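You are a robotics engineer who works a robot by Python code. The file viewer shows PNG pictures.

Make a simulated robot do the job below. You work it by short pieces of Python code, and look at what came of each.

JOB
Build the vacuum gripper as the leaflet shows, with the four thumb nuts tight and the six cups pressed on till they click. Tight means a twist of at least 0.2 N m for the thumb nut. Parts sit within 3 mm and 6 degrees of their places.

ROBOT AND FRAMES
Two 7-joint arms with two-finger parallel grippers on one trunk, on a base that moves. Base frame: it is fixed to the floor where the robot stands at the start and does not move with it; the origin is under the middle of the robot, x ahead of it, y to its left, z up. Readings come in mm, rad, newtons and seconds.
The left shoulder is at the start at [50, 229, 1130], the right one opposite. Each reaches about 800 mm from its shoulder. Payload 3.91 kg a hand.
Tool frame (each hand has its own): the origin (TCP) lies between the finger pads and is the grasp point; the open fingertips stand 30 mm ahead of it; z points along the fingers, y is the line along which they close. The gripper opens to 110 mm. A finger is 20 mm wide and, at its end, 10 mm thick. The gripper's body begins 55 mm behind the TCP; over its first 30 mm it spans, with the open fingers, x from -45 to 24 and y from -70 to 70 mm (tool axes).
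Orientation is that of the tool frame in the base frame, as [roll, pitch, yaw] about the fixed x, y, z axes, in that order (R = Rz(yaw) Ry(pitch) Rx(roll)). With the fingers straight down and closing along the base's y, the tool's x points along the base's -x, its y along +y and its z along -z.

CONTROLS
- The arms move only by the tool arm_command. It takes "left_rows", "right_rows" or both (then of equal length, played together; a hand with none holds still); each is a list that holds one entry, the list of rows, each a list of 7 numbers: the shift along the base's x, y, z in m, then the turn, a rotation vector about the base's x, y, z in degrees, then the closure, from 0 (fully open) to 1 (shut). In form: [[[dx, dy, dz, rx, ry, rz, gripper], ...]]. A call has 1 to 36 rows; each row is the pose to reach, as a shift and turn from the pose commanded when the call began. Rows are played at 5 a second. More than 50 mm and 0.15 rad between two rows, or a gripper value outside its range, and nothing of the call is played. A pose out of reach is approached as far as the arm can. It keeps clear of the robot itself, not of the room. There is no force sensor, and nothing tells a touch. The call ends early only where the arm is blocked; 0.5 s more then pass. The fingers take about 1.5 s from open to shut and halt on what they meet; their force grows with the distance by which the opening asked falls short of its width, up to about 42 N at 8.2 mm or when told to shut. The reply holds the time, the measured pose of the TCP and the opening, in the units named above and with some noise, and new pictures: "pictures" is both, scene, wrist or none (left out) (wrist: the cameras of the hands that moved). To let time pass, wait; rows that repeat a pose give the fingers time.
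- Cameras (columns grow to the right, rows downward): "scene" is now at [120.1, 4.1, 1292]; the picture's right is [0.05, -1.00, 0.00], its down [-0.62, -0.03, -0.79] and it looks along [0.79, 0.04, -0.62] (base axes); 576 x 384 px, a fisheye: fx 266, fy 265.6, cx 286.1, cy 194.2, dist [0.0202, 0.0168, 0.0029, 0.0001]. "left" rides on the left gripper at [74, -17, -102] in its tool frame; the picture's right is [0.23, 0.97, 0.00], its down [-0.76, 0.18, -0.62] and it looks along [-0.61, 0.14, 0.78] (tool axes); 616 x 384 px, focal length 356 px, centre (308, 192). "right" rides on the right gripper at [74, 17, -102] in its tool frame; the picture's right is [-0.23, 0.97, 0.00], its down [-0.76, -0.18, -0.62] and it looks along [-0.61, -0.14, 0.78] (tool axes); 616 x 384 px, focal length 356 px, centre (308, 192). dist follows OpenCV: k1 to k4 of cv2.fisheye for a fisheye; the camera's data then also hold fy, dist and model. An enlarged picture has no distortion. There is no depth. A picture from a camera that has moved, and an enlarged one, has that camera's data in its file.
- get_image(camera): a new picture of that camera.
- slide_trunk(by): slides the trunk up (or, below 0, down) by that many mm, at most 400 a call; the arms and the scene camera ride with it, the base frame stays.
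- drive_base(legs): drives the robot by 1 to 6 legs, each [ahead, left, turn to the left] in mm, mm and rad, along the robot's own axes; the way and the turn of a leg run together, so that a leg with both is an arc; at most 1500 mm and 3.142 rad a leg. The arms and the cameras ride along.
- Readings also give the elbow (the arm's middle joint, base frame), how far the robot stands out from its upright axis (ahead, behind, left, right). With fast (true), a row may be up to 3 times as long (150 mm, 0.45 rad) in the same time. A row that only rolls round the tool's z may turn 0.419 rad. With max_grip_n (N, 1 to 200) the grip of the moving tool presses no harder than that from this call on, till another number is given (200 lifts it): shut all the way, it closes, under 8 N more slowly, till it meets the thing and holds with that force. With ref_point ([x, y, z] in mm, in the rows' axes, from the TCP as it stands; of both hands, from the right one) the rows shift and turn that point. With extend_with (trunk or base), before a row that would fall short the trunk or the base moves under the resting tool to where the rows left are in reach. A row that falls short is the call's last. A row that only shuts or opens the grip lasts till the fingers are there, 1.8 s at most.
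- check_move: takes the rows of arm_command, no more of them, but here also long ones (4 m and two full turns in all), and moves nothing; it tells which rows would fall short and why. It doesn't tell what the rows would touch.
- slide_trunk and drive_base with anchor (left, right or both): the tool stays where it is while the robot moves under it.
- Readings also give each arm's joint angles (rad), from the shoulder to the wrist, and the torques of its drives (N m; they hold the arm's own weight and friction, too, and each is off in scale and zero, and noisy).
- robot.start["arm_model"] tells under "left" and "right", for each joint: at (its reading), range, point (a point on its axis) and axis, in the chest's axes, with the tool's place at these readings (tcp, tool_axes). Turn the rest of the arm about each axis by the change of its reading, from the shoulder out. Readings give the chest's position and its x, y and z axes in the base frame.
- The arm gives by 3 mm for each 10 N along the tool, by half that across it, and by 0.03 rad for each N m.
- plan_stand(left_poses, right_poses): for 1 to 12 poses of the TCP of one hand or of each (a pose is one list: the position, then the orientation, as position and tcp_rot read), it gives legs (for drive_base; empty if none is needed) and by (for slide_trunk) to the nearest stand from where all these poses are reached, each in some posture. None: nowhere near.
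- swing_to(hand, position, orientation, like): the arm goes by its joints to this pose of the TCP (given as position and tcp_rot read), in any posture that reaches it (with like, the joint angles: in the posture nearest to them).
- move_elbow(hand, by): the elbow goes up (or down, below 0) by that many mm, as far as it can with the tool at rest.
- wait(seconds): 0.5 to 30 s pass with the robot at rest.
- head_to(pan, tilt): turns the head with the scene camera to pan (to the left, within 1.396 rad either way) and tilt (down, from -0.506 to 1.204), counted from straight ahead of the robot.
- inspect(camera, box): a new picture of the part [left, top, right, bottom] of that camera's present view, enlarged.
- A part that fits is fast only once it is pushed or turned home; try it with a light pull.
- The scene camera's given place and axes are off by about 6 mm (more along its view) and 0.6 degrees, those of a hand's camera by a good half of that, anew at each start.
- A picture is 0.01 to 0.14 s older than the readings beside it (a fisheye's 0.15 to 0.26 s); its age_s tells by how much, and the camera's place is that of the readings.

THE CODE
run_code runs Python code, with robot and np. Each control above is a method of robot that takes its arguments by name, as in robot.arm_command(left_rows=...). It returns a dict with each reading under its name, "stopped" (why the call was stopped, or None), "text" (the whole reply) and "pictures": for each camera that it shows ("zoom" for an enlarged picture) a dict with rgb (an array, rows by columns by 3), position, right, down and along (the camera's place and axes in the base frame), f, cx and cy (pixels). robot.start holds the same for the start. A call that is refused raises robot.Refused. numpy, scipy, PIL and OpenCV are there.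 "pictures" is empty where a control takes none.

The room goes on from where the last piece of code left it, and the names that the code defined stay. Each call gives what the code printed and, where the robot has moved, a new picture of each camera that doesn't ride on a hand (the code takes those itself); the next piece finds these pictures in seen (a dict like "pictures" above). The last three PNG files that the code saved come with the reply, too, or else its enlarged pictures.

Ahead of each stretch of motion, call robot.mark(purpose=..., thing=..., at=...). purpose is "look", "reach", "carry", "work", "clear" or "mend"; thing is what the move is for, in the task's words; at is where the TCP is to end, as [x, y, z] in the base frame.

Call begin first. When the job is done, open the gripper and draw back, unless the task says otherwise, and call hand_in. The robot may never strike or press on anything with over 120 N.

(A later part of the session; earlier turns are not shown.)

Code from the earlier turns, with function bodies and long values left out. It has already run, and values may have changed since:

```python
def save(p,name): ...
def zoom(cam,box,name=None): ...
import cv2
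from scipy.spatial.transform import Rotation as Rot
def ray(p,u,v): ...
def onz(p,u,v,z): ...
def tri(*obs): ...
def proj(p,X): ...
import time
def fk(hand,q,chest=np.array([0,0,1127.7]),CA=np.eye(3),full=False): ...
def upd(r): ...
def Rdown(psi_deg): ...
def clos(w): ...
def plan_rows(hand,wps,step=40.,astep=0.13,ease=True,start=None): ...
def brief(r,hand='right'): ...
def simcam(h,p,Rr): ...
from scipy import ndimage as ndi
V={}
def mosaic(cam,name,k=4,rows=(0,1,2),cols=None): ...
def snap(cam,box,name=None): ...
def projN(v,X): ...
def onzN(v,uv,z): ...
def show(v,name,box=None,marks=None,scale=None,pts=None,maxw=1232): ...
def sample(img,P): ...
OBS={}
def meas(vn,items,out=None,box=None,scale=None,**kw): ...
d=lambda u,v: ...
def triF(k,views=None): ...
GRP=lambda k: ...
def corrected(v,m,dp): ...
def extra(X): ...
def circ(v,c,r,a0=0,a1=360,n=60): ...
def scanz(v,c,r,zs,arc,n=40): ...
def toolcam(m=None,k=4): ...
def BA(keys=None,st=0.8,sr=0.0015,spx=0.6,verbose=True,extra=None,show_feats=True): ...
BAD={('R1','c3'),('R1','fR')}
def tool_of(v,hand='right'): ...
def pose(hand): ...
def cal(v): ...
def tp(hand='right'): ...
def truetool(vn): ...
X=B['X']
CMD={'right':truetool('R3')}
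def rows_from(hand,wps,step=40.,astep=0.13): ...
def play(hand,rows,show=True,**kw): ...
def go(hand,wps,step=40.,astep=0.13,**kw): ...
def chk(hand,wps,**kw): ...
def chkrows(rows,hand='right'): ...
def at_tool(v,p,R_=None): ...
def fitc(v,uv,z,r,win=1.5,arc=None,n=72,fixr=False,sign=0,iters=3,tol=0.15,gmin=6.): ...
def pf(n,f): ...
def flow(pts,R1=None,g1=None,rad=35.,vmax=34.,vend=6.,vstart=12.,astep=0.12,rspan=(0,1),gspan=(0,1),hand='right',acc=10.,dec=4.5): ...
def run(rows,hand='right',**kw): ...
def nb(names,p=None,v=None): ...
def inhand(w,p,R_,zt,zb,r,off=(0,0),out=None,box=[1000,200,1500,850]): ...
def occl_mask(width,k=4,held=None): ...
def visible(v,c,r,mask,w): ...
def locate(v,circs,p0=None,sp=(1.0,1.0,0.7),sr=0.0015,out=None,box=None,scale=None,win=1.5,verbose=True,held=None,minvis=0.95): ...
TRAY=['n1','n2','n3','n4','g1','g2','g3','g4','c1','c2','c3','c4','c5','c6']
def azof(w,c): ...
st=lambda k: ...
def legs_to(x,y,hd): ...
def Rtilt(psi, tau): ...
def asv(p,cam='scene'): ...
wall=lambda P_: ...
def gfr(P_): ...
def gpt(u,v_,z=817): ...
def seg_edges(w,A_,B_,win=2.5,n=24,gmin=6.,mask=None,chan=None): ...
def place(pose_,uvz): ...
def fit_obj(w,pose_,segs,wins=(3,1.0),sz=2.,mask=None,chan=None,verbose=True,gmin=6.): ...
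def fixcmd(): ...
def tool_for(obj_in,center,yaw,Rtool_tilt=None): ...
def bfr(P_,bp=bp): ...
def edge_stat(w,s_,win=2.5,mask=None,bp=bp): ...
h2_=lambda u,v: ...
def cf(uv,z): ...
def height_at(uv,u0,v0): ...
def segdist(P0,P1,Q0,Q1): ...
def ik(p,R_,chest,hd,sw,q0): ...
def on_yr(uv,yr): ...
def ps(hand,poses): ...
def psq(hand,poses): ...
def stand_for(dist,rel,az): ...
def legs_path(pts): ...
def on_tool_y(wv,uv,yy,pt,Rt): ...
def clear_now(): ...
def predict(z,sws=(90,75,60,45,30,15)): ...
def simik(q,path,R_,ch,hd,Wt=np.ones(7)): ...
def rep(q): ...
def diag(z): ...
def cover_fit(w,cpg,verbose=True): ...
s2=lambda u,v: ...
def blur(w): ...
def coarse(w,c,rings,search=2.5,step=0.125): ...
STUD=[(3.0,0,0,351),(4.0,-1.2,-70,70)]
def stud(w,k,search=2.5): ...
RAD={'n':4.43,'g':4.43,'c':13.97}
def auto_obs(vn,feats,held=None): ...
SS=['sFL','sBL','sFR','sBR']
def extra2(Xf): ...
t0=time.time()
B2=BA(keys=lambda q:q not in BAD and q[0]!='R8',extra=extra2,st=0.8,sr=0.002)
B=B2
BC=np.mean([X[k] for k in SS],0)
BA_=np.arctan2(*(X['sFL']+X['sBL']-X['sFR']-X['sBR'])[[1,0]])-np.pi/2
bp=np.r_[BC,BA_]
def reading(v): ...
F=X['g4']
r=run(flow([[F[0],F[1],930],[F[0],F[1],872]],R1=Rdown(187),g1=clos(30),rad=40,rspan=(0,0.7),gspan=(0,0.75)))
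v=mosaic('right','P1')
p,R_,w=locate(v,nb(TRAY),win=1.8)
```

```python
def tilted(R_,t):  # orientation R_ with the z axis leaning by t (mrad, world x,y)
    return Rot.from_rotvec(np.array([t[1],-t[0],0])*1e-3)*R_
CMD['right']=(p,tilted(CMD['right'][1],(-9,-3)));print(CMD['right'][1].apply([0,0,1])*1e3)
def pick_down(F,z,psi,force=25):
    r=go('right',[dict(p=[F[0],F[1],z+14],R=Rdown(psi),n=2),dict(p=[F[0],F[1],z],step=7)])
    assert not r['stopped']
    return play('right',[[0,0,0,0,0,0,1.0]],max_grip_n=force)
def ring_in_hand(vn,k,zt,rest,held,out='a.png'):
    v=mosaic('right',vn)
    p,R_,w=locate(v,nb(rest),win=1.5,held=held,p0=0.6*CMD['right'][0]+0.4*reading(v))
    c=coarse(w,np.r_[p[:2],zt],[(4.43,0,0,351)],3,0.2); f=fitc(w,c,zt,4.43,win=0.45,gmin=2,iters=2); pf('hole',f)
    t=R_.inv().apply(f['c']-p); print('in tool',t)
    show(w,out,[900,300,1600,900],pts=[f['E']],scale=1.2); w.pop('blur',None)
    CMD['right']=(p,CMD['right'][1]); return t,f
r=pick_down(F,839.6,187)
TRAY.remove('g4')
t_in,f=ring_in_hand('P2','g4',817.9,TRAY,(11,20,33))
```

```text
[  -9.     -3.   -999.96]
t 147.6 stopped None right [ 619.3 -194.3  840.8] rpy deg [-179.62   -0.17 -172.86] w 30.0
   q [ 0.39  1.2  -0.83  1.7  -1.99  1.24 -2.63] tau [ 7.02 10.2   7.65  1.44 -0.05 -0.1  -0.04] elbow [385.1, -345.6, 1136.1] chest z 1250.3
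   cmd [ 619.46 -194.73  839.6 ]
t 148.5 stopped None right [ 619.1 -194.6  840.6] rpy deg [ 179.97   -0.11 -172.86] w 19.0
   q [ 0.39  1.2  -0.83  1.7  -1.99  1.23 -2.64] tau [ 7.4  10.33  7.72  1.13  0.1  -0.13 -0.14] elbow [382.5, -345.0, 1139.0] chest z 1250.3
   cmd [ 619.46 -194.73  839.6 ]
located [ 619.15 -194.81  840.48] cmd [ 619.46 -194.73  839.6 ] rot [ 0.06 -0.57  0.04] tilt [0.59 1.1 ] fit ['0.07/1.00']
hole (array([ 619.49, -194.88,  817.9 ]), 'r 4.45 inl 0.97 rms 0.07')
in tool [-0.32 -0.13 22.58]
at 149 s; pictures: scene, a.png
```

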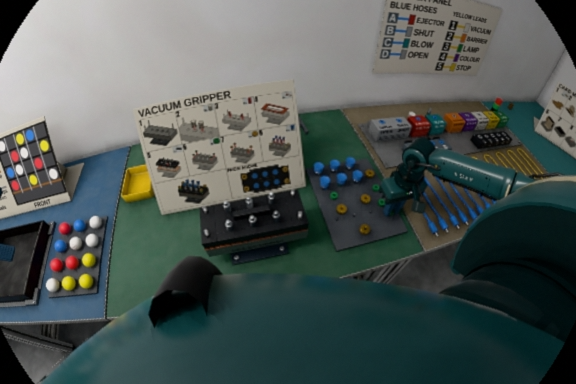

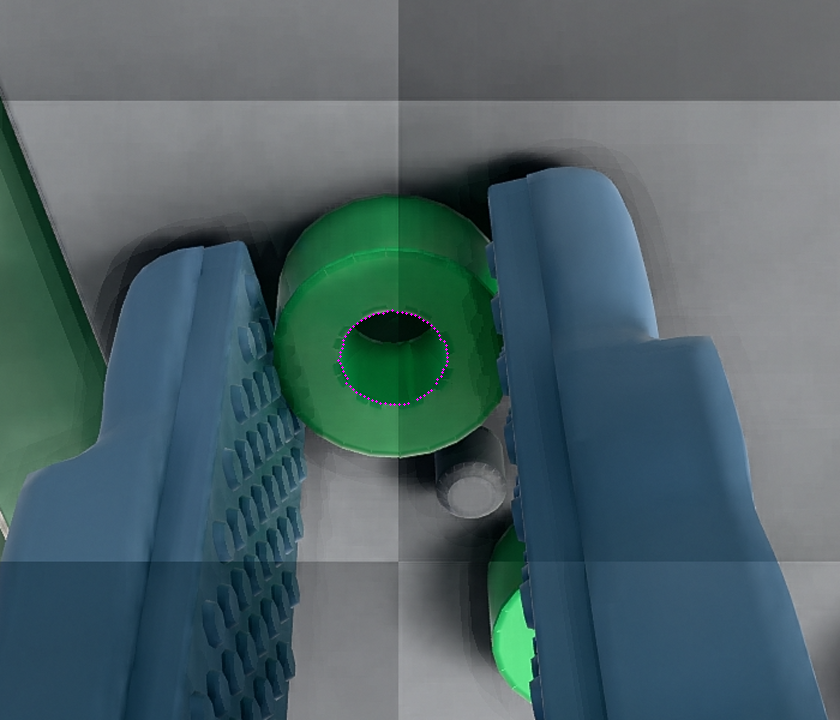

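```python
def carry_ring(k,t_in,h,gap,psi,thing,zend,zt=1008,via=None):
    S_=X[k]; R_=Rdown(psi); off=R_.apply(t_in)[:2]; T=S_[:2]-off; zh=S_[2]+gap+t_in[2]+h; c=CMD['right'][0]
    robot.mark(purpose="carry",thing=thing,at=[T[0],T[1],zend])
    zt=max(zt,zh+12)
    return run(flow([[c[0],c[1],zt],[T[0],T[1],zt],[T[0],T[1],zh]],R1=R_,rad=[70,20],rspan=(0.15,0.85)))
def sight_stud(vn,k,t_in,out='a.png'):
    v=mosaic('right',vn); p0=0.6*CMD['right'][0]+0.4*reading(v); w=at_tool(v,p0); R_=tool_of(v)[1]
    c,f=stud(w,k,3.0); print('stud',c-X[k],None if f is None else (f['inl'],f['rms']))
    hc=p0+R_.apply(t_in); fh=fitc(w,hc,hc[2],4.43,win=0.6,gmin=2,iters=2); pf('hole',fh); print('slip',fh['c']-hc,'tilt',R_.apply([0,0,1])[:2]*1e3)
    sh=c[:2]-fh['c'][:2]; print('shift needed',sh,'z0',p0[2])
    show(w,out,[800,100,1700,900],pts=[fh['E'],circ(w,c,3.0)],scale=1.1); w.pop('blur',None)
    CMD['right']=(np.r_[p0[:2]-(c-X[k])[:2],p0[2]],CMD['right'][1])
    return CMD['right'][0][:2]+sh
r=carry_ring('sBL',t_in,10,28,187,'first spacer',940)
T=sight_stud('P3','sBL',t_in)
```

```text
22 every row is in reach
t 153.3 stopped None right [610.9 274.7 990.9] rpy deg [ 179.85   -0.06 -172.86] w 19.0
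   q [ 1.23  0.06 -1.33  1.34 -1.96  1.7  -1.84] tau [14.09 -0.81  7.75  1.54 -0.02 -0.09 -0.08] elbow [550.7, -18.7, 1152.2] chest z 1250.6
   cmd [610.37 274.16 991.08]
stud [-0.54  0.07  0.  ] (np.float64(1.0), 0.12735974466273098)
hole (array([610.94, 274.4 , 968.38]), 'r 4.46 inl 1.00 rms 0.09')
slip [-0.04 -0.04  0.  ] tilt [-0.02  1.82]
shift needed [-0.77 -0.26] z0 990.9673801049111
at 153 s; pictures: scene, a.png
```

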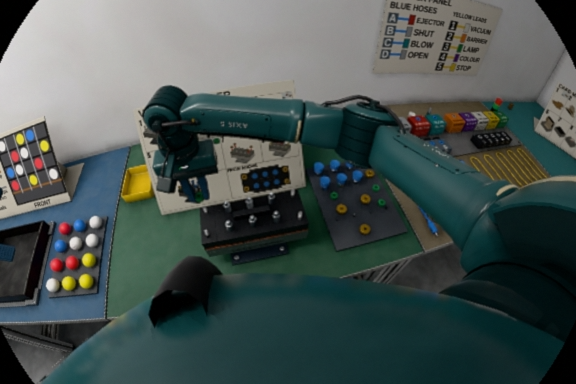

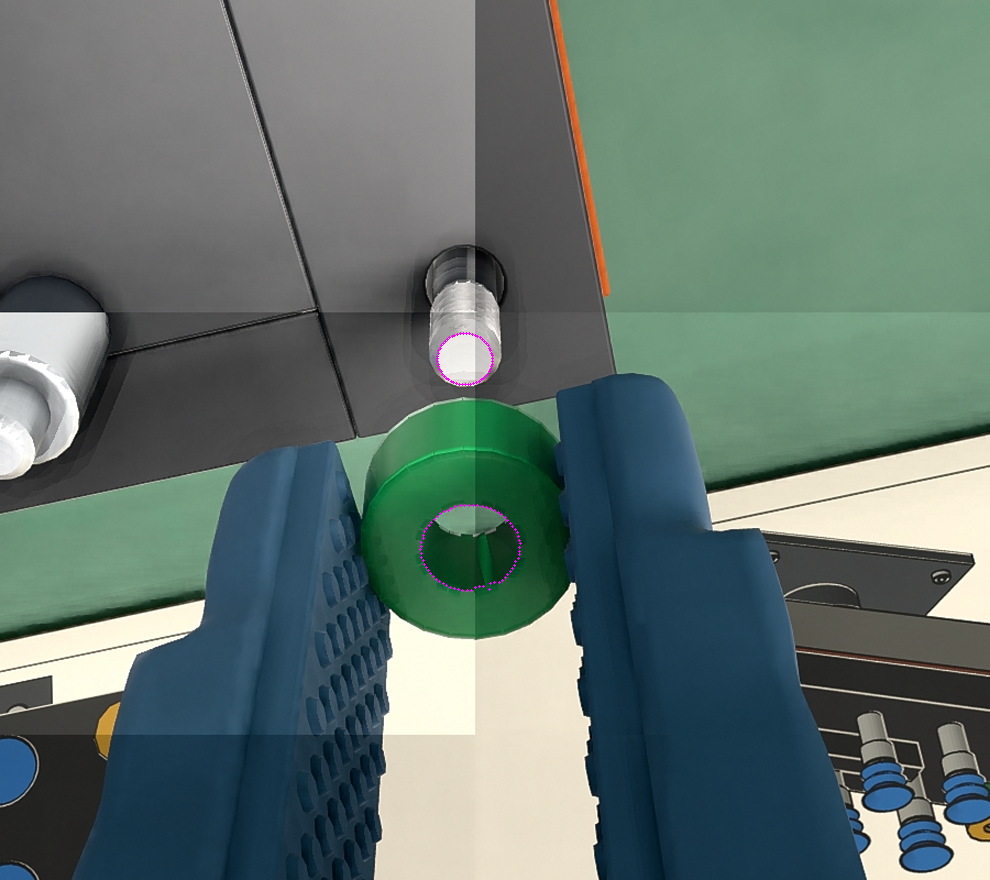

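```python
def slide_on(T,t_in,h,zseat,press=0.8):
    z1=930.5+3+t_in[2]+h; z2=zseat+t_in[2]+h-press
    r=go('right',[dict(p=[T[0],T[1],z1],step=13),dict(p=[T[0],T[1],z1-8],step=4),dict(p=[T[0],T[1],z2],step=7)])
    p,_=pose('right'); dz=0.5*(p[2]+r['right_position'][2])-z2; print('   above command by %.1f'%dz); return dz
dz=slide_on(T,t_in,10,908)
v=snap('right',[200,60,420,200],'tmp');show(v,'a.png',scale=1.6)
snap('scene',[170,170,250,250],'tmp');show(V['tmp'],'b.png',scale=1.3)
```

```text
t 155.1 stopped None right [609.5 274.4 941.5] rpy deg [ 179.97   -0.06 -172.86] w 19.0
   q [ 1.15  0.06 -1.37  1.29 -2.02  1.62 -1.87] tau [12.69 -1.74  6.15  1.17  0.08 -0.42 -0.1 ] elbow [540.3, -16.9, 1128.2] chest z 1248.6
   cmd [610.41 274.15 939.78]
   above command by 1.4
at 155 s; pictures: scene, a.png, b.png
```

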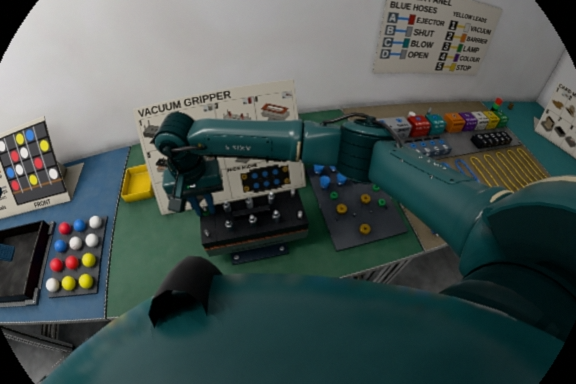

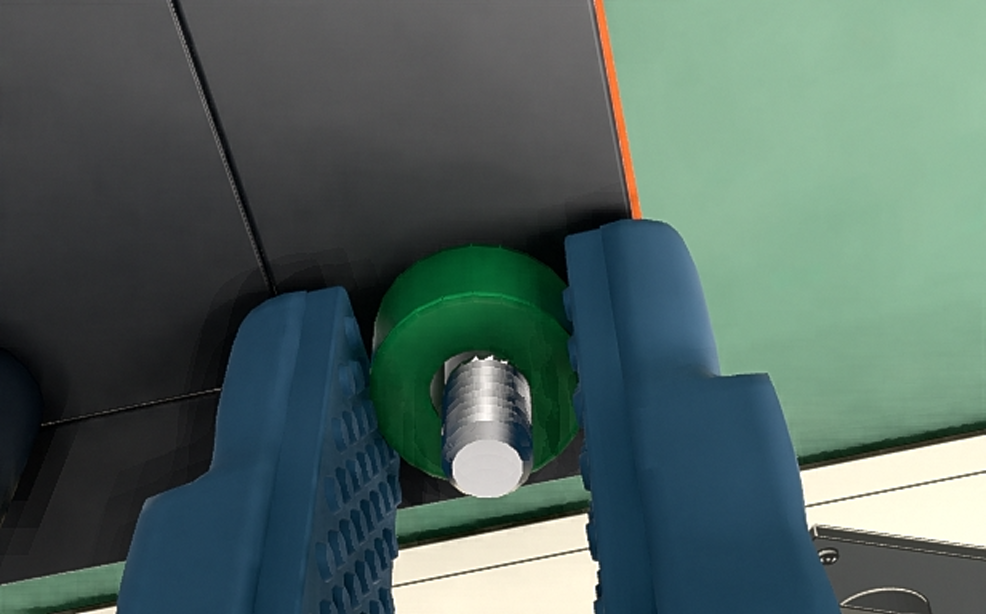

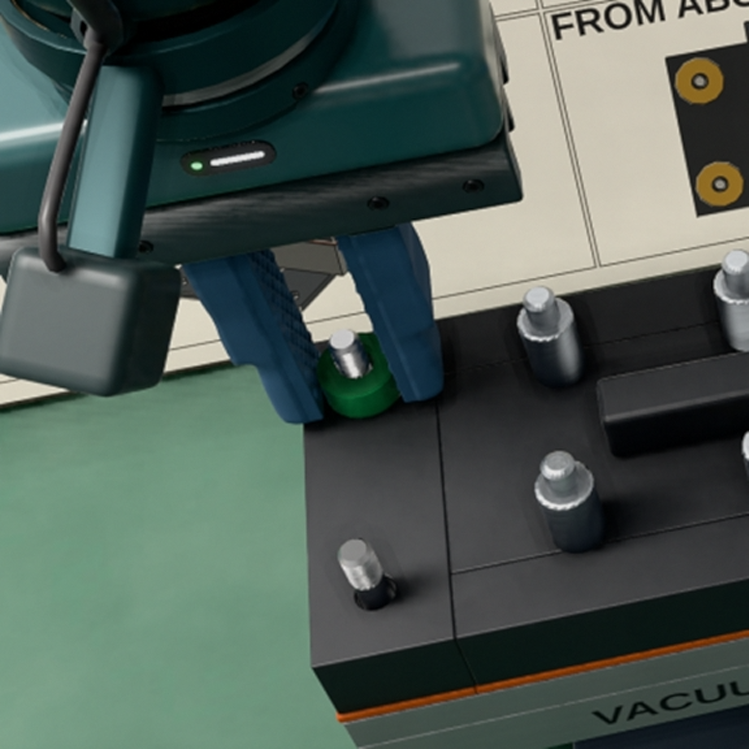

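```python
def release(wd,thing,up=1.0):
    c=CMD['right'][0]; robot.mark(purpose="clear",thing=thing,at=[c[0],c[1],1000])
    return play('right',[[0,0,up/1000,0,0,0,clos(wd)]]*2,show=False)
def to_hover(k,psi,wd,zh,zg,thing,vn,zt=1003,out='b.png',rspan=(0.15,0.85)):
    F=X[k];c=CMD['right'][0]
    robot.mark(purpose="reach",thing=thing,at=[F[0],F[1],zg])
    r=run(flow([[c[0],c[1],zt],[F[0],F[1],zt],[F[0],F[1],zh]],R1=Rdown(psi),g1=clos(wd),rad=[25,85],rspan=rspan,gspan=(0.2,0.6)))
    v=mosaic('right',vn); p,R_,w=locate(v,nb(TRAY),win=2.0,p0=0.5*CMD['right'][0]+0.5*reading(v))
    rr=RAD[k[0]]; c=coarse(w,F,[(rr,0,0,351)],3,0.2); print('part offset from map',c-F)
    show(w,out,[0,0,2464,1152],marks={q:projN(w,X[q])[0] for q in TRAY}); w.pop('blur',None)
    CMD['right']=(p,CMD['right'][1]); return np.linalg.norm(c-F)
release(29,'first spacer')
e_=to_hover('g3',187,28,872,840,'second spacer','P4'); assert e_<1
r=pick_down(X['g3'],839.8,187); TRAY.remove('g3')
t_in,f=ring_in_hand('P5','g3',817.9,TRAY,(11,20,33),out='c.png'); assert np.linalg.norm(t_in[:2])<2
r=carry_ring('sFL',t_in,10,28,187,'second spacer',940)
T=sight_stud('P6','sFL',t_in)
```

```text
22 every row is in reach
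t 160.4 stopped None right [ 651.1 -178.7  872.4] rpy deg [ 179.97   -0.11 -172.86] w 28.7
   q [ 0.83  1.21 -1.23  1.66 -1.86  1.23 -2.6 ] tau [ 9.19  7.51  8.03  0.89 -0.05 -0.12 -0.03] elbow [418.9, -337.4, 1165.1] chest z 1248.1
   cmd [ 652.36 -179.11  872.  ]
located [ 651.73 -178.84  873.64] cmd [ 652.36 -179.11  872.  ] rot [0.88 0.94 0.04] tilt [-2.99  0.6 ] fit ['0.04/1.00', '0.04/1.00', '0.04/1.00', '0.04/1.00']
part offset from map [0. 0. 0.]
t 161.6 stopped None right [ 651.9 -179.1  837.3] rpy deg [ 179.97   -0.11 -172.86] w 28.7
   q [ 0.78  1.16 -1.25  1.58 -1.89  1.17 -2.62] tau [ 8.81  7.2   7.6   0.65 -0.07 -0.1  -0.05] elbow [423.9, -329.3, 1153.2] chest z 1248.1
   cmd [ 652.36 -179.11  839.8 ]
t 162.3 stopped None right [ 651.8 -179.1  837.3] rpy deg [-179.97   -0.11 -172.86] w 18.7
   q [ 0.78  1.16 -1.25  1.58 -1.89  1.17 -2.62] tau [ 9.39  7.64  7.75  0.55  0.02 -0.03 -0.09] elbow [423.9, -329.3, 1153.2] chest z 1248.1
   cmd [ 652.36 -179.11  839.8 ]
located [ 652.02 -179.58  837.64] cmd [ 652.36 -179.11  839.8 ] rot [ 0.11  0.81 -0.37] tilt [-0.8 -0.5] fit ['0.04/1.00', '0.05/1.00']
hole (array([ 652.37, -179.69,  817.9 ]), 'r 4.45 inl 1.00 rms 0.05')
in tool [-0.35 -0.14 19.74]
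22 every row is in reach
t 167.2 stopped None right [547.9 265.9 988. ] rpy deg [-179.97   -0.11 -172.86] w 18.7
   q [ 1.22  0.1  -1.4   1.59 -1.92  1.71 -1.62] tau [13.12 -0.63  8.14  1.5  -0.07 -0.15 -0.01] elbow [551.5, -34.1, 1147.2] chest z 1250.1
   cmd [548.78 266.82 988.24]
stud [-1.31 -0.49  0.  ] (np.float64(0.9027777777777778), 0.14038130018734082)
hole (array([548.76, 266.58, 968.6 ]), 'r 4.46 inl 1.00 rms 0.10')
slip [-0.09 -0.04  0.  ] tilt [-0.41 -3.02]
shift needed [-0.92 -0.35] z0 988.3413417192908
at 167 s; pictures: scene, b.png, c.png, a.png
```

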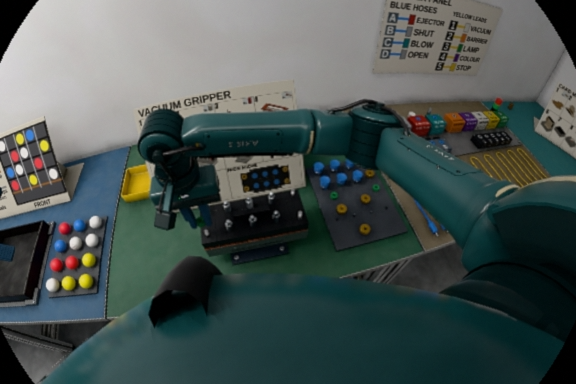

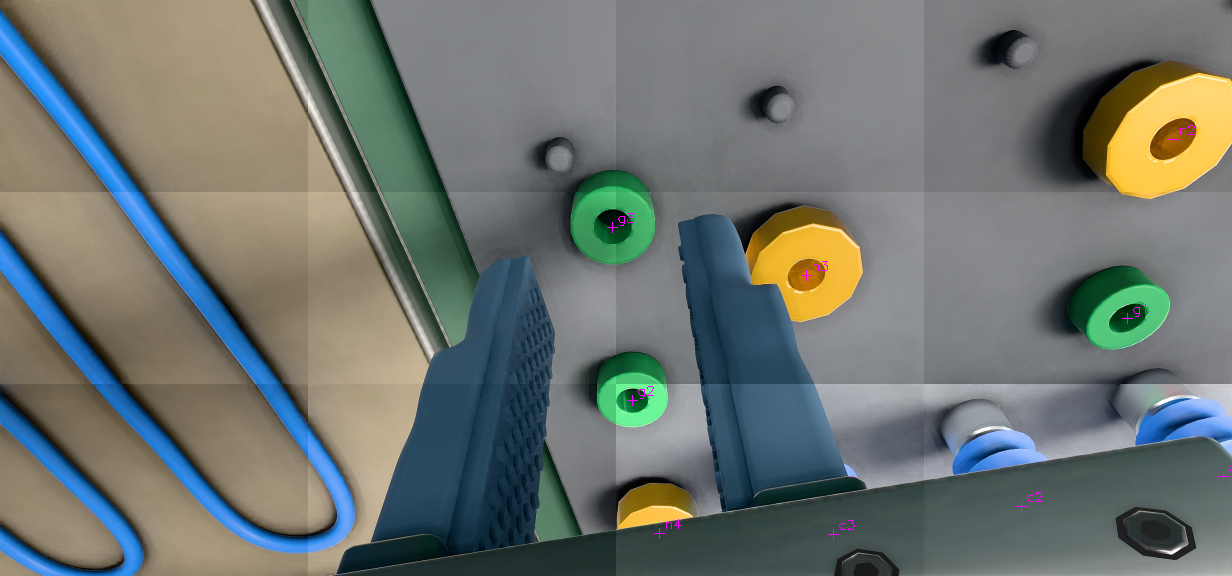

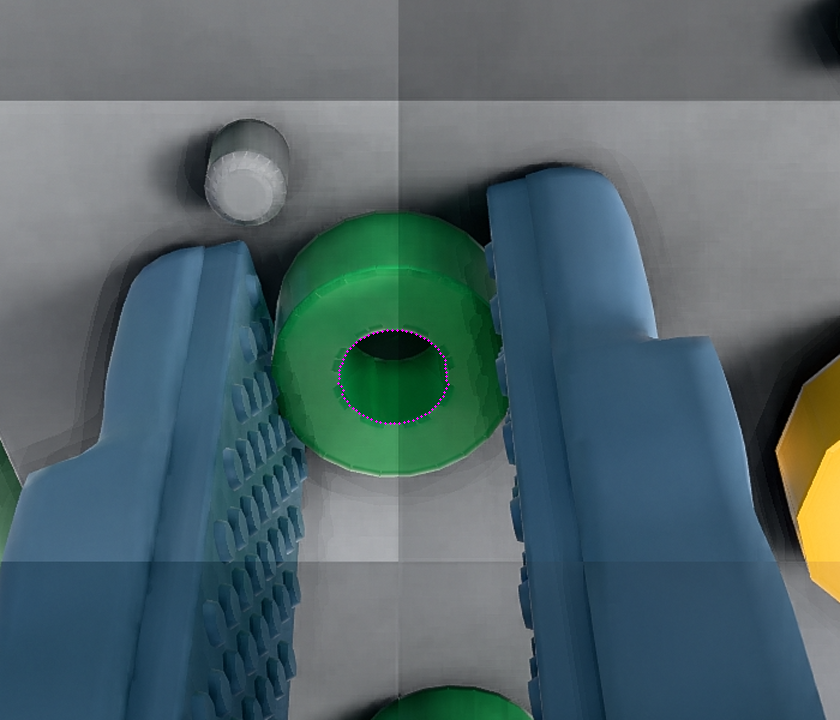

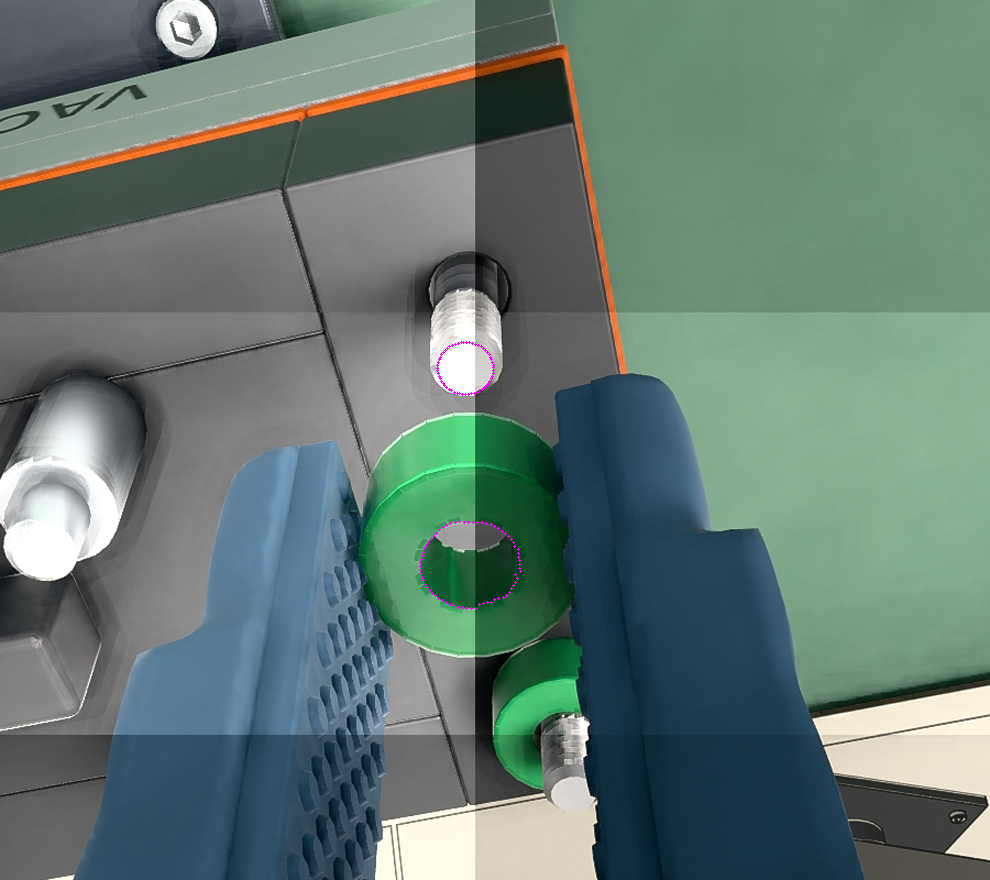

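```python
dz=slide_on(T,t_in,10,908.5,press=-0.3); assert dz<3
v=snap('right',[200,60,420,200],'tmp');show(v,'d.png',scale=1.2)
release(29,'second spacer')
def to_hover(k,psi,wd,zh,zg,thing,vn,zt=1003,out='b.png',rspan=(0.15,0.85)):
    F=X[k];c=CMD['right'][0]
    robot.mark(purpose="reach",thing=thing,at=[F[0],F[1],zg])
    r=run(flow([[c[0],c[1],zt],[F[0],F[1],zt],[F[0],F[1],zh]],R1=Rdown(psi),g1=clos(wd),rad=[25,85],rspan=rspan,gspan=(0.2,0.6)))
    v=mosaic('right',vn); p,R_,w=locate(v,nb(TRAY),win=2.0,p0=0.5*CMD['right'][0]+0.5*reading(v))
    rr=RAD[k[0]]; c=coarse(w,F,[(rr,0,0,351)],3,0.2); print('part offset from map',c-F)
    if out: show(w,out,[0,0,2464,1152],marks={q:projN(w,X[q])[0] for q in TRAY})
    w.pop('blur',None)
    CMD['right']=(np.r_[p[:2],0.5*(p[2]+CMD['right'][0][2])],CMD['right'][1]); return np.linalg.norm(c-F)
e_=to_hover('g2',187,29,872,840,'third spacer','P7',out=None); assert e_<1
r=pick_down(X['g2'],840.5,187); TRAY.remove('g2')
t_in,f=ring_in_hand('P8','g2',817.9,TRAY,(11,20,33),out='c.png'); assert np.linalg.norm(t_in[:2])<2
r=carry_ring('sBR',t_in,10,28,187,'third spacer',940)
T=sight_stud('P9','sBR',t_in)
```

```text
t 169.0 stopped None right [548.5 267.9 939.1] rpy deg [ 179.97   -0.11 -172.86] w 18.7
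   q [ 1.14  0.1  -1.45  1.54 -2.    1.62 -1.66] tau [12.68 -1.22  7.66  1.47 -0.07 -0.15 -0.06] elbow [541.0, -33.4, 1122.5] chest z 1250.1
   cmd [548.88 266.93 938.54]
   above command by -0.0
22 every row is in reach
t 174.3 stopped None right [ 706.  -180.7  872.4] rpy deg [-179.97   -0.11 -172.86] w 28.6
   q [ 0.94  1.07 -1.28  1.41 -1.82  1.26 -2.72] tau [10.42  5.86  7.87  0.24 -0.05 -0.11 -0.07] elbow [454.0, -305.9, 1160.6] chest z 1250.4
   cmd [ 705.73 -179.42  872.  ]
located [ 704.73 -180.41  872.01] cmd [ 705.73 -179.42  872.  ] rot [ 0.72  1.61 -0.02] tilt [-2.11 -0.62] fit ['0.04/1.00', '0.07/1.00', '0.06/1.00', '0.05/1.00']
part offset from map [0. 0. 0.]
t 175.5 stopped None right [ 704.9 -178.2  841.3] rpy deg [ 179.97   -0.11 -172.86] w 28.6
   q [ 0.9   1.03 -1.29  1.33 -1.83  1.2  -2.74] tau [10.72  6.22  7.52  0.41 -0.07 -0.1  -0.01] elbow [456.5, -299.4, 1142.6] chest z 1250.4
   cmd [ 705.73 -179.42  840.5 ]
t 176.2 stopped None right [ 706.9 -179.5  839.6] rpy deg [ 179.97   -0.11 -172.86] w 18.8
   q [ 0.9   1.03 -1.29  1.33 -1.83  1.2  -2.75] tau [10.67  6.99  7.65  0.69  0.02 -0.05 -0.04] elbow [455.1, -301.4, 1145.4] chest z 1250.4
   cmd [ 705.73 -179.42  840.5 ]
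located [ 705.73 -179.21  840.  ] cmd [ 705.73 -179.42  840.5 ] rot [0.04 0.05 0.02] tilt [-0.42 -0.22] fit ['0.02/1.00']
hole (array([ 705.76, -179.37,  817.9 ]), 'r 4.46 inl 1.00 rms 0.09')
in tool [-0.01 -0.16 22.1 ]
16 every row is in reach
t 179.8 stopped None right [634.   74.9 992.2] rpy deg [ 179.97   -0.11 -172.86] w 18.8
   q [ 1.18  0.67 -1.29  1.8  -1.86  1.67 -1.98] tau [12.71  1.86  8.09  0.97 -0.03 -0.12 -0.05] elbow [530.8, -206.2, 1158.2] chest z 1252.0
   cmd [634.41  75.65 990.6 ]
stud [ 0.02 -0.42  0.  ] (np.float64(0.9861111111111112), 0.10696315534592238)
hole (array([634.49,  74.99, 968.9 ]), 'r 4.44 inl 1.00 rms 0.10')
slip [-0.04 -0.07  0.  ] tilt [ 0.09 -1.7 ]
shift needed [-0.02  0.09] z0 991.0062342251124
at 180 s; pictures: scene, d.png, c.png, a.png
```

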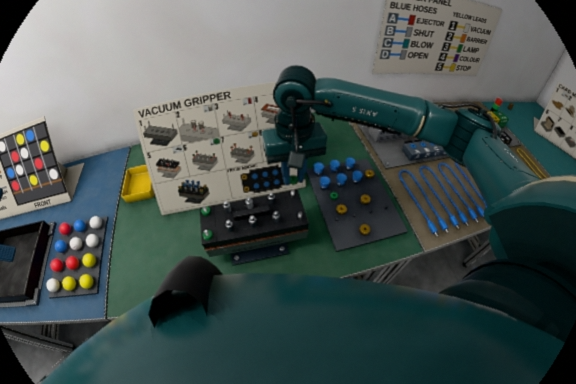

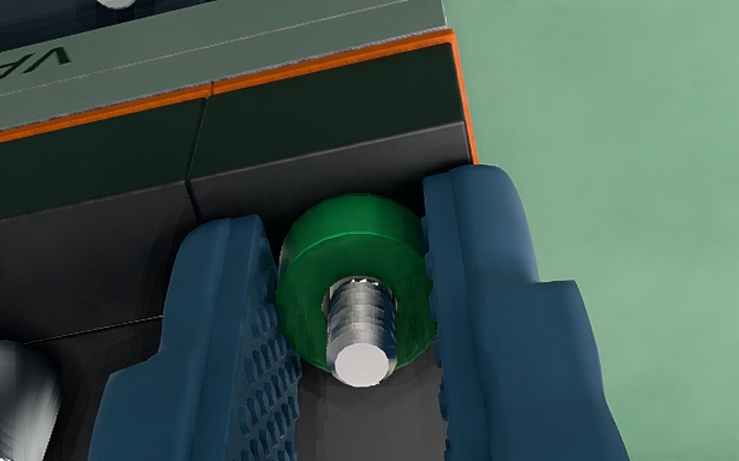

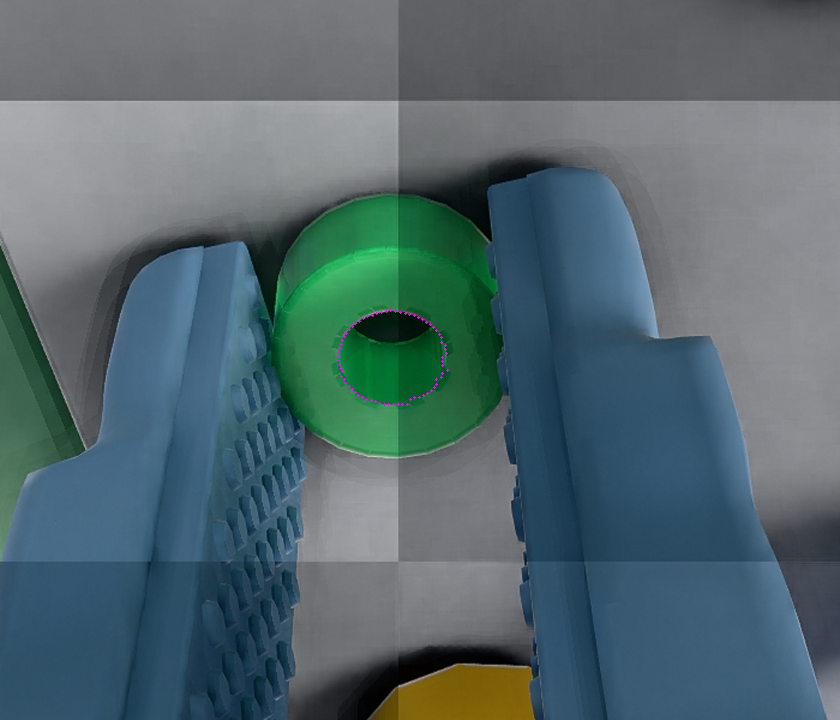

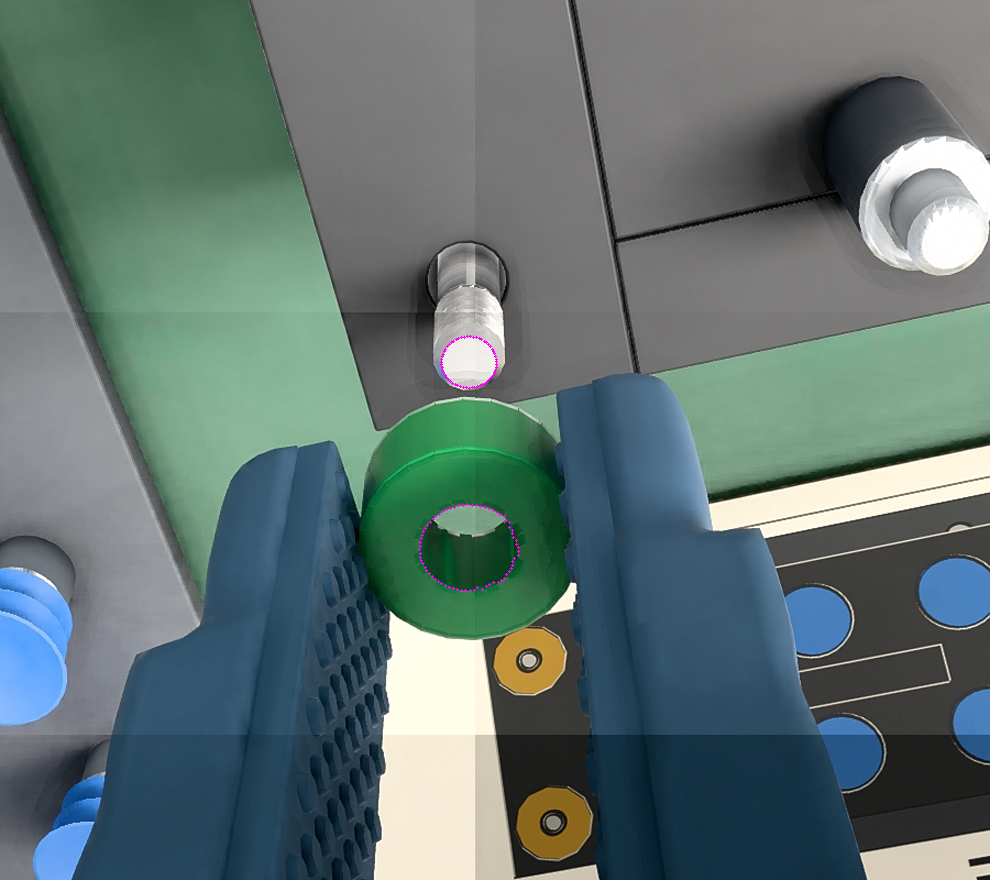

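```python
dz=slide_on(T,t_in,10,908.5,press=0.3); assert dz<3
v=snap('right',[200,60,420,200],'tmp');show(v,'d.png',scale=1.2)
release(29,'third spacer')
e_=to_hover('g1',187,29,880,840,'fourth spacer','P10',out=None,zt=995); assert e_<1
r=pick_down(X['g1'],840.3,187); TRAY.remove('g1')
t_in,f=ring_in_hand('P11','g1',817.9,TRAY,(11,20,33),out='c.png'); assert np.linalg.norm(t_in[:2])<2
r=carry_ring('sFR',t_in,10,28,187,'fourth spacer',940)
T=sight_stud('P12','sFR',t_in)
```

```text
t 181.6 stopped None right [635.8  76.3 941.5] rpy deg [ 179.97   -0.11 -172.86] w 18.8
   q [ 1.1   0.66 -1.34  1.75 -1.94  1.57 -2.01] tau [12.45  1.53  7.89  1.07 -0.05 -0.13 -0.09] elbow [522.9, -206.4, 1139.5] chest z 1252.0
   cmd [634.46  75.75 940.3 ]
   above command by 0.5
12 every row is in reach
t 185.0 stopped None right [693.6 -48.9 880.2] rpy deg [ 179.97   -0.17 -172.8 ] w 28.7
   q [ 1.    0.86 -1.32  1.53 -1.93  1.36 -2.4 ] tau [11.98  3.8   7.85  0.93 -0.08 -0.11 -0.03] elbow [490.7, -259.4, 1138.2] chest z 1252.0
   cmd [692.62 -49.27 880.  ]
located [692.99 -49.38 880.78] cmd [692.62 -49.27 880.  ] rot [1.76 0.22 0.44] tilt [-3.15  0.35] fit ['0.06/1.00', '0.12/0.99', '0.04/1.00']
part offset from map [0. 0. 0.]
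t 186.0 stopped None right [692.3 -50.  841. ] rpy deg [ 179.91   -0.06 -172.8 ] w 28.7
   q [ 0.95  0.82 -1.35  1.45 -1.96  1.28 -2.42] tau [12.08  3.77  7.79  0.88 -0.04 -0.13 -0.13] elbow [491.3, -249.6, 1122.2] chest z 1251.9
   cmd [692.62 -49.27 840.3 ]
t 187.0 stopped None right [692.4 -49.8 841.3] rpy deg [ 179.91   -0.06 -172.8 ] w 17.8
   q [ 0.95  0.82 -1.35  1.45 -1.96  1.28 -2.42] tau [12.06  4.69  7.62  1.3  -0.02 -0.05 -0.06] elbow [491.3, -249.6, 1122.2] chest z 1252.0
   cmd [692.62 -49.27 840.3 ]
located [692.22 -49.26 840.48] cmd [692.62 -49.27 840.3 ] rot [-0.5  -0.01  0.11] tilt [-1.27 -1.06] fit ['0.08/1.00', '0.07/1.00']
hole (array([693.18, -49.22, 817.9 ]), 'r 4.39 inl 1.00 rms 0.09')
in tool [-0.99 -0.06 22.58]
13 every row is in reach
t 190.1 stopped None right [573.   68.2 991.5] rpy deg [ 179.91   -0.06 -172.8 ] w 17.8
   q [ 1.13  0.75 -1.3   2.05 -1.87  1.68 -1.81] tau [11.    2.11  7.58  0.94 -0.07 -0.15 -0.08] elbow [519.3, -227.5, 1151.9] chest z 1252.0
   cmd [571.89  68.07 991.08]
stud [ 0.27 -0.4   0.  ] (np.float64(0.9305555555555556), 0.13856668435142164)
hole (array([573.07,  67.72, 968.51]), 'r 4.41 inl 1.00 rms 0.10')
slip [-0.08 -0.11  0.  ] tilt [-1.73 -2.34]
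shift needed [0.08 0.01] z0 991.084636241817
at 190 s; pictures: scene, d.png, c.png, a.png
```

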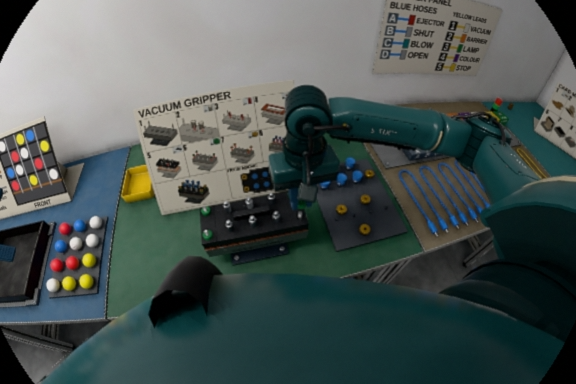

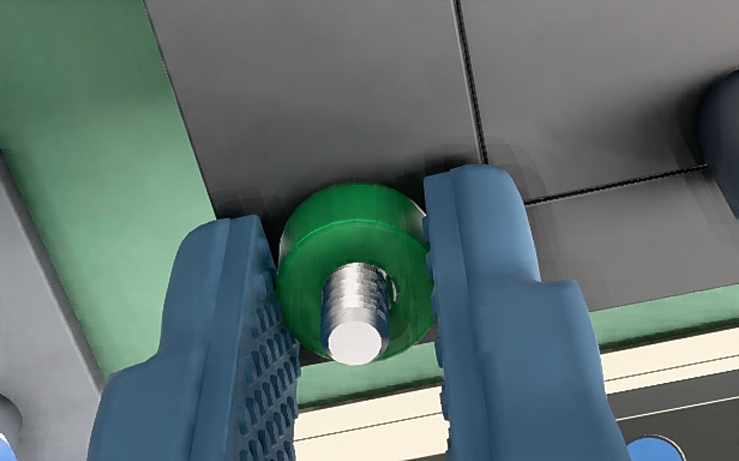

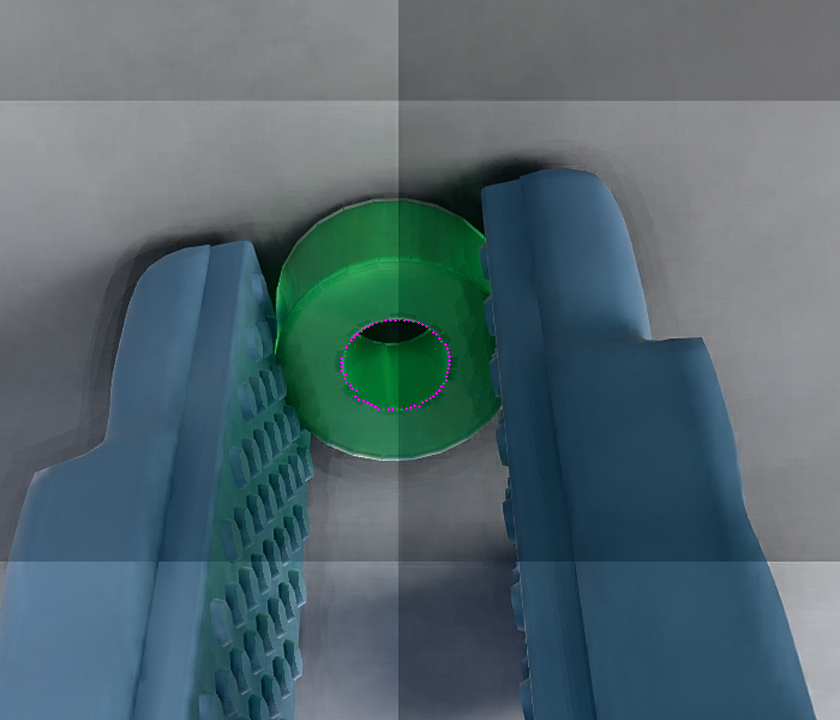

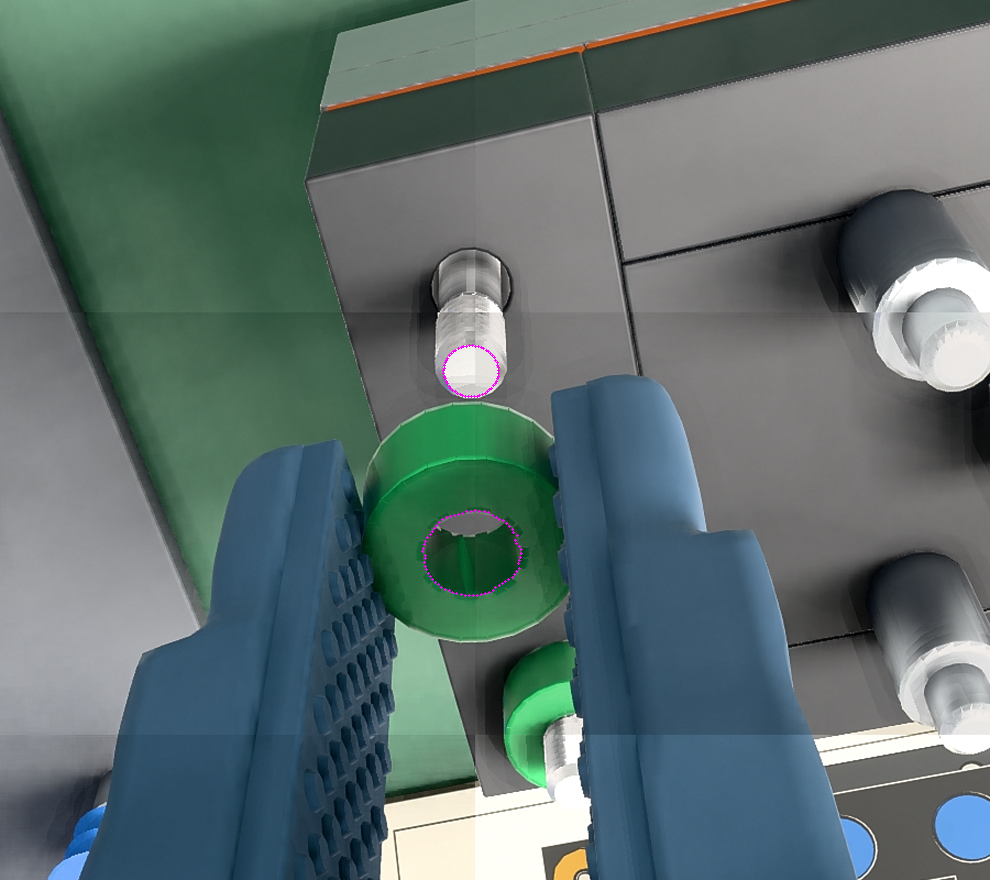

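```python
w=at_tool(V['P12'],CMD['right'][0]);R_=tool_of(V['P12'])[1];hc=CMD['right'][0]+R_.apply(t_in);az=azof(w,hc)
fb=fitc(w,hc,hc[2]-9.6,10,arc=(az+120,az+240),win=1.2,fixr=True);pf('lower rim',fb);print('top',hc)
w9=at_tool(V['P9'],[634.4,75.6,991.0]);h9=np.array([634.4,75.6,991.0])+tool_of(V['P9'])[1].apply([-0.01,-0.16,22.1]);f9=fitc(w9,h9,h9[2]-9.6,10,arc=(az+120,az+240),win=1.2,fixr=True);print('reference offset',f9['c']-h9)
dd=(fb['c']-hc)[:2]-(f9['c']-h9)[:2];print('foot offset',dd)
T=T-0.8*dd
dz=slide_on(T,t_in,10,908.5,press=0.3)
v=snap('right',[200,60,420,200],'tmp');show(v,'d.png',scale=1.2)
w=B['V']['R3'];c=X['n2']
th=np.radians(np.arange(0,360,1.0));s=np.linspace(12,17,101)
P=np.stack([c[0]+s[None,:]*np.cos(th)[:,None],c[1]+s[None,:]*np.sin(th)[:,None],np.full((360,101),c[2]-0.3)],-1)
I=sample(blur(w),projN(w,P.reshape(-1,3))).reshape(360,101,3);g=np.linalg.norm(np.gradient(I,axis=1),axis=2);rr=s[np.argmax(g,1)];w.pop('blur')
print(rr[250:345:3])
show(V['R3'],'a.png',[1580,270,1940,610],scale=3)
```

```text
lower rim (array([572.7 ,  67.91, 958.91]), 'r 10.00 inl 0.92 rms 0.11')
top [572.88  68.23 968.51]
reference offset [-0.06  0.08 -9.6 ]
foot offset [-0.12 -0.4 ]
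t 191.8 stopped None right [571.9  68.6 941.7] rpy deg [ 179.91    0.06 -172.8 ] w 17.8
   q [ 1.05  0.74 -1.36  2.   -1.98  1.59 -1.84] tau [ 9.9   2.65  7.14  1.36 -0.11 -0.32 -0.05] elbow [514.3, -223.9, 1134.7] chest z 1252.0
   cmd [572.11  68.55 940.78]
   above command by 1.2
[13.25 13.2  13.2  13.25 13.35 13.45 13.65 13.7  13.55 13.4  13.35 13.3
 13.25 13.3  13.45 13.6  13.7  13.65 13.55 13.4  13.35 13.3  13.3  13.35
 13.4  13.3  13.7  13.6  13.45 13.35 13.3  13.25]
at 192 s; pictures: scene, d.png, a.png
```

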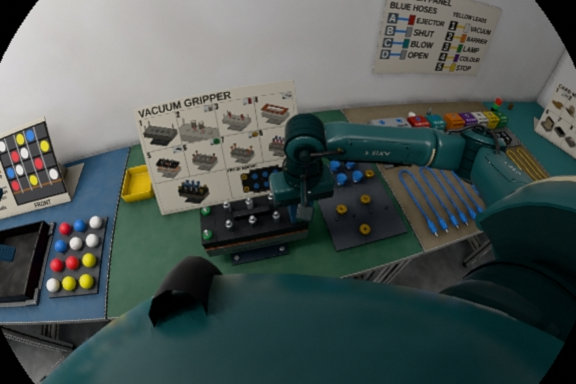

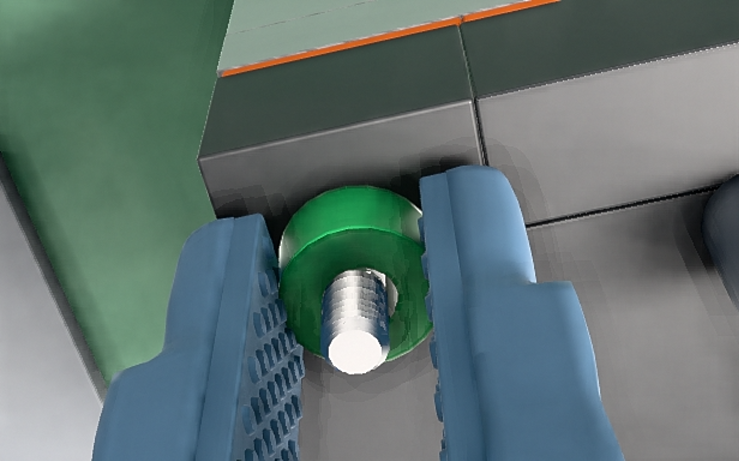

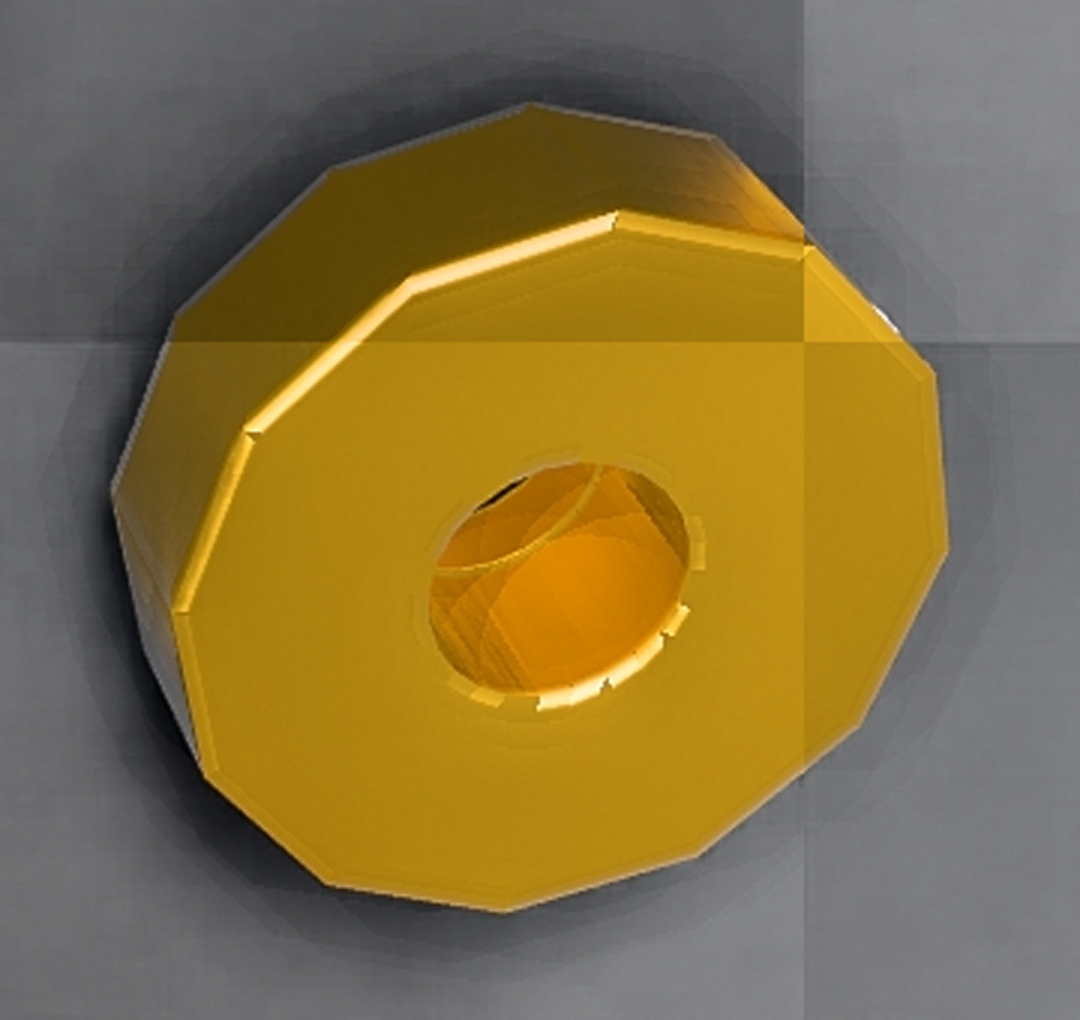

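```python
w=B['V']['R3'];q3=lambda u,v:(1580+(u+.5)/3-.5,270+(v+.5)/3-.5)
for top,bot in (((617,212),(531,101)),((408,277),(329,170)),((247,432),(173,317))):
    Pt=onzN(w,q3(*top),821.5)[0];o,dv=ray(w,*q3(*bot));t=((Pt-o)[:2]@dv[:2])/(dv[:2]@dv[:2]);print(Pt-X['n2'],np.linalg.norm((Pt-X['n2'])[:2]),(o+dv*t))
show(V['L1'],'a.png',[780,40,940,200],scale=5)
def nut_angle(w,c,a0=-70,a1=70):
    """azimuth (deg, mod 30) of a flat's normal, from the far-side outline"""
    az=azof(w,c);th=np.radians(np.arange(az+a0,az+a1,1.0));s=np.linspace(12.4,14.6,67)
    P=np.stack([c[0]+s[None,:]*np.cos(th)[:,None],c[1]+s[None,:]*np.sin(th)[:,None],np.full((len(th),len(s)),c[2]-0.3)],-1)
    I=sample(blur(w),projN(w,P.reshape(-1,3))).reshape(len(th),len(s),3);g=np.linalg.norm(np.gradient(ndi.gaussian_filter1d(I,1.5,axis=1),axis=1),axis=2);rr=s[np.argmax(g,1)]
    best=min(((np.minimum(np.abs(e-np.median(e)),0.25).mean(),a) for a in np.arange(0,30,0.25) for e in [rr-13.3/np.cos((th-np.radians(a)+np.pi/12)%(np.pi/6)-np.pi/12)]))
    w.pop('blur',None); return best[1],round(best[0],3)
for k,vns in (('n1',('R2','R9','R10')),('n2',('R2','R3','R1')),('n3',('R1','R5','R13')),('n4',('R2','R9'))):
    print(k,[nut_angle(B['V'][vn],X[k]) for vn in vns])
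show(V['C8'],'b.png',[0,560,200,780],scale=4)
```

```text
[ 0.32 13.26 -0.41] 13.264387395358767 [643.89 -44.67 811.55]
[-6.37 11.67 -0.41] 13.300273584631103 [637.01 -46.4  811.74]
[-11.28   6.58  -0.41] 13.061082297301843 [632.01 -51.52 811.4 ]
n1 [(np.float64(23.5), np.float64(0.046)), (np.float64(23.75), np.float64(0.027)), (np.float64(24.0), np.float64(0.028))]
n2 [(np.float64(14.25), np.float64(0.034)), (np.float64(14.0), np.float64(0.048)), (np.float64(14.5), np.float64(0.047))]
n3 [(np.float64(12.75), np.float64(0.07)), (np.float64(11.75), np.float64(0.045)), (np.float64(12.25), np.float64(0.079))]
n4 [(np.float64(21.0), np.float64(0.12)), (np.float64(21.75), np.float64(0.149))]
at 192 s; pictures: a.png, b.png
```

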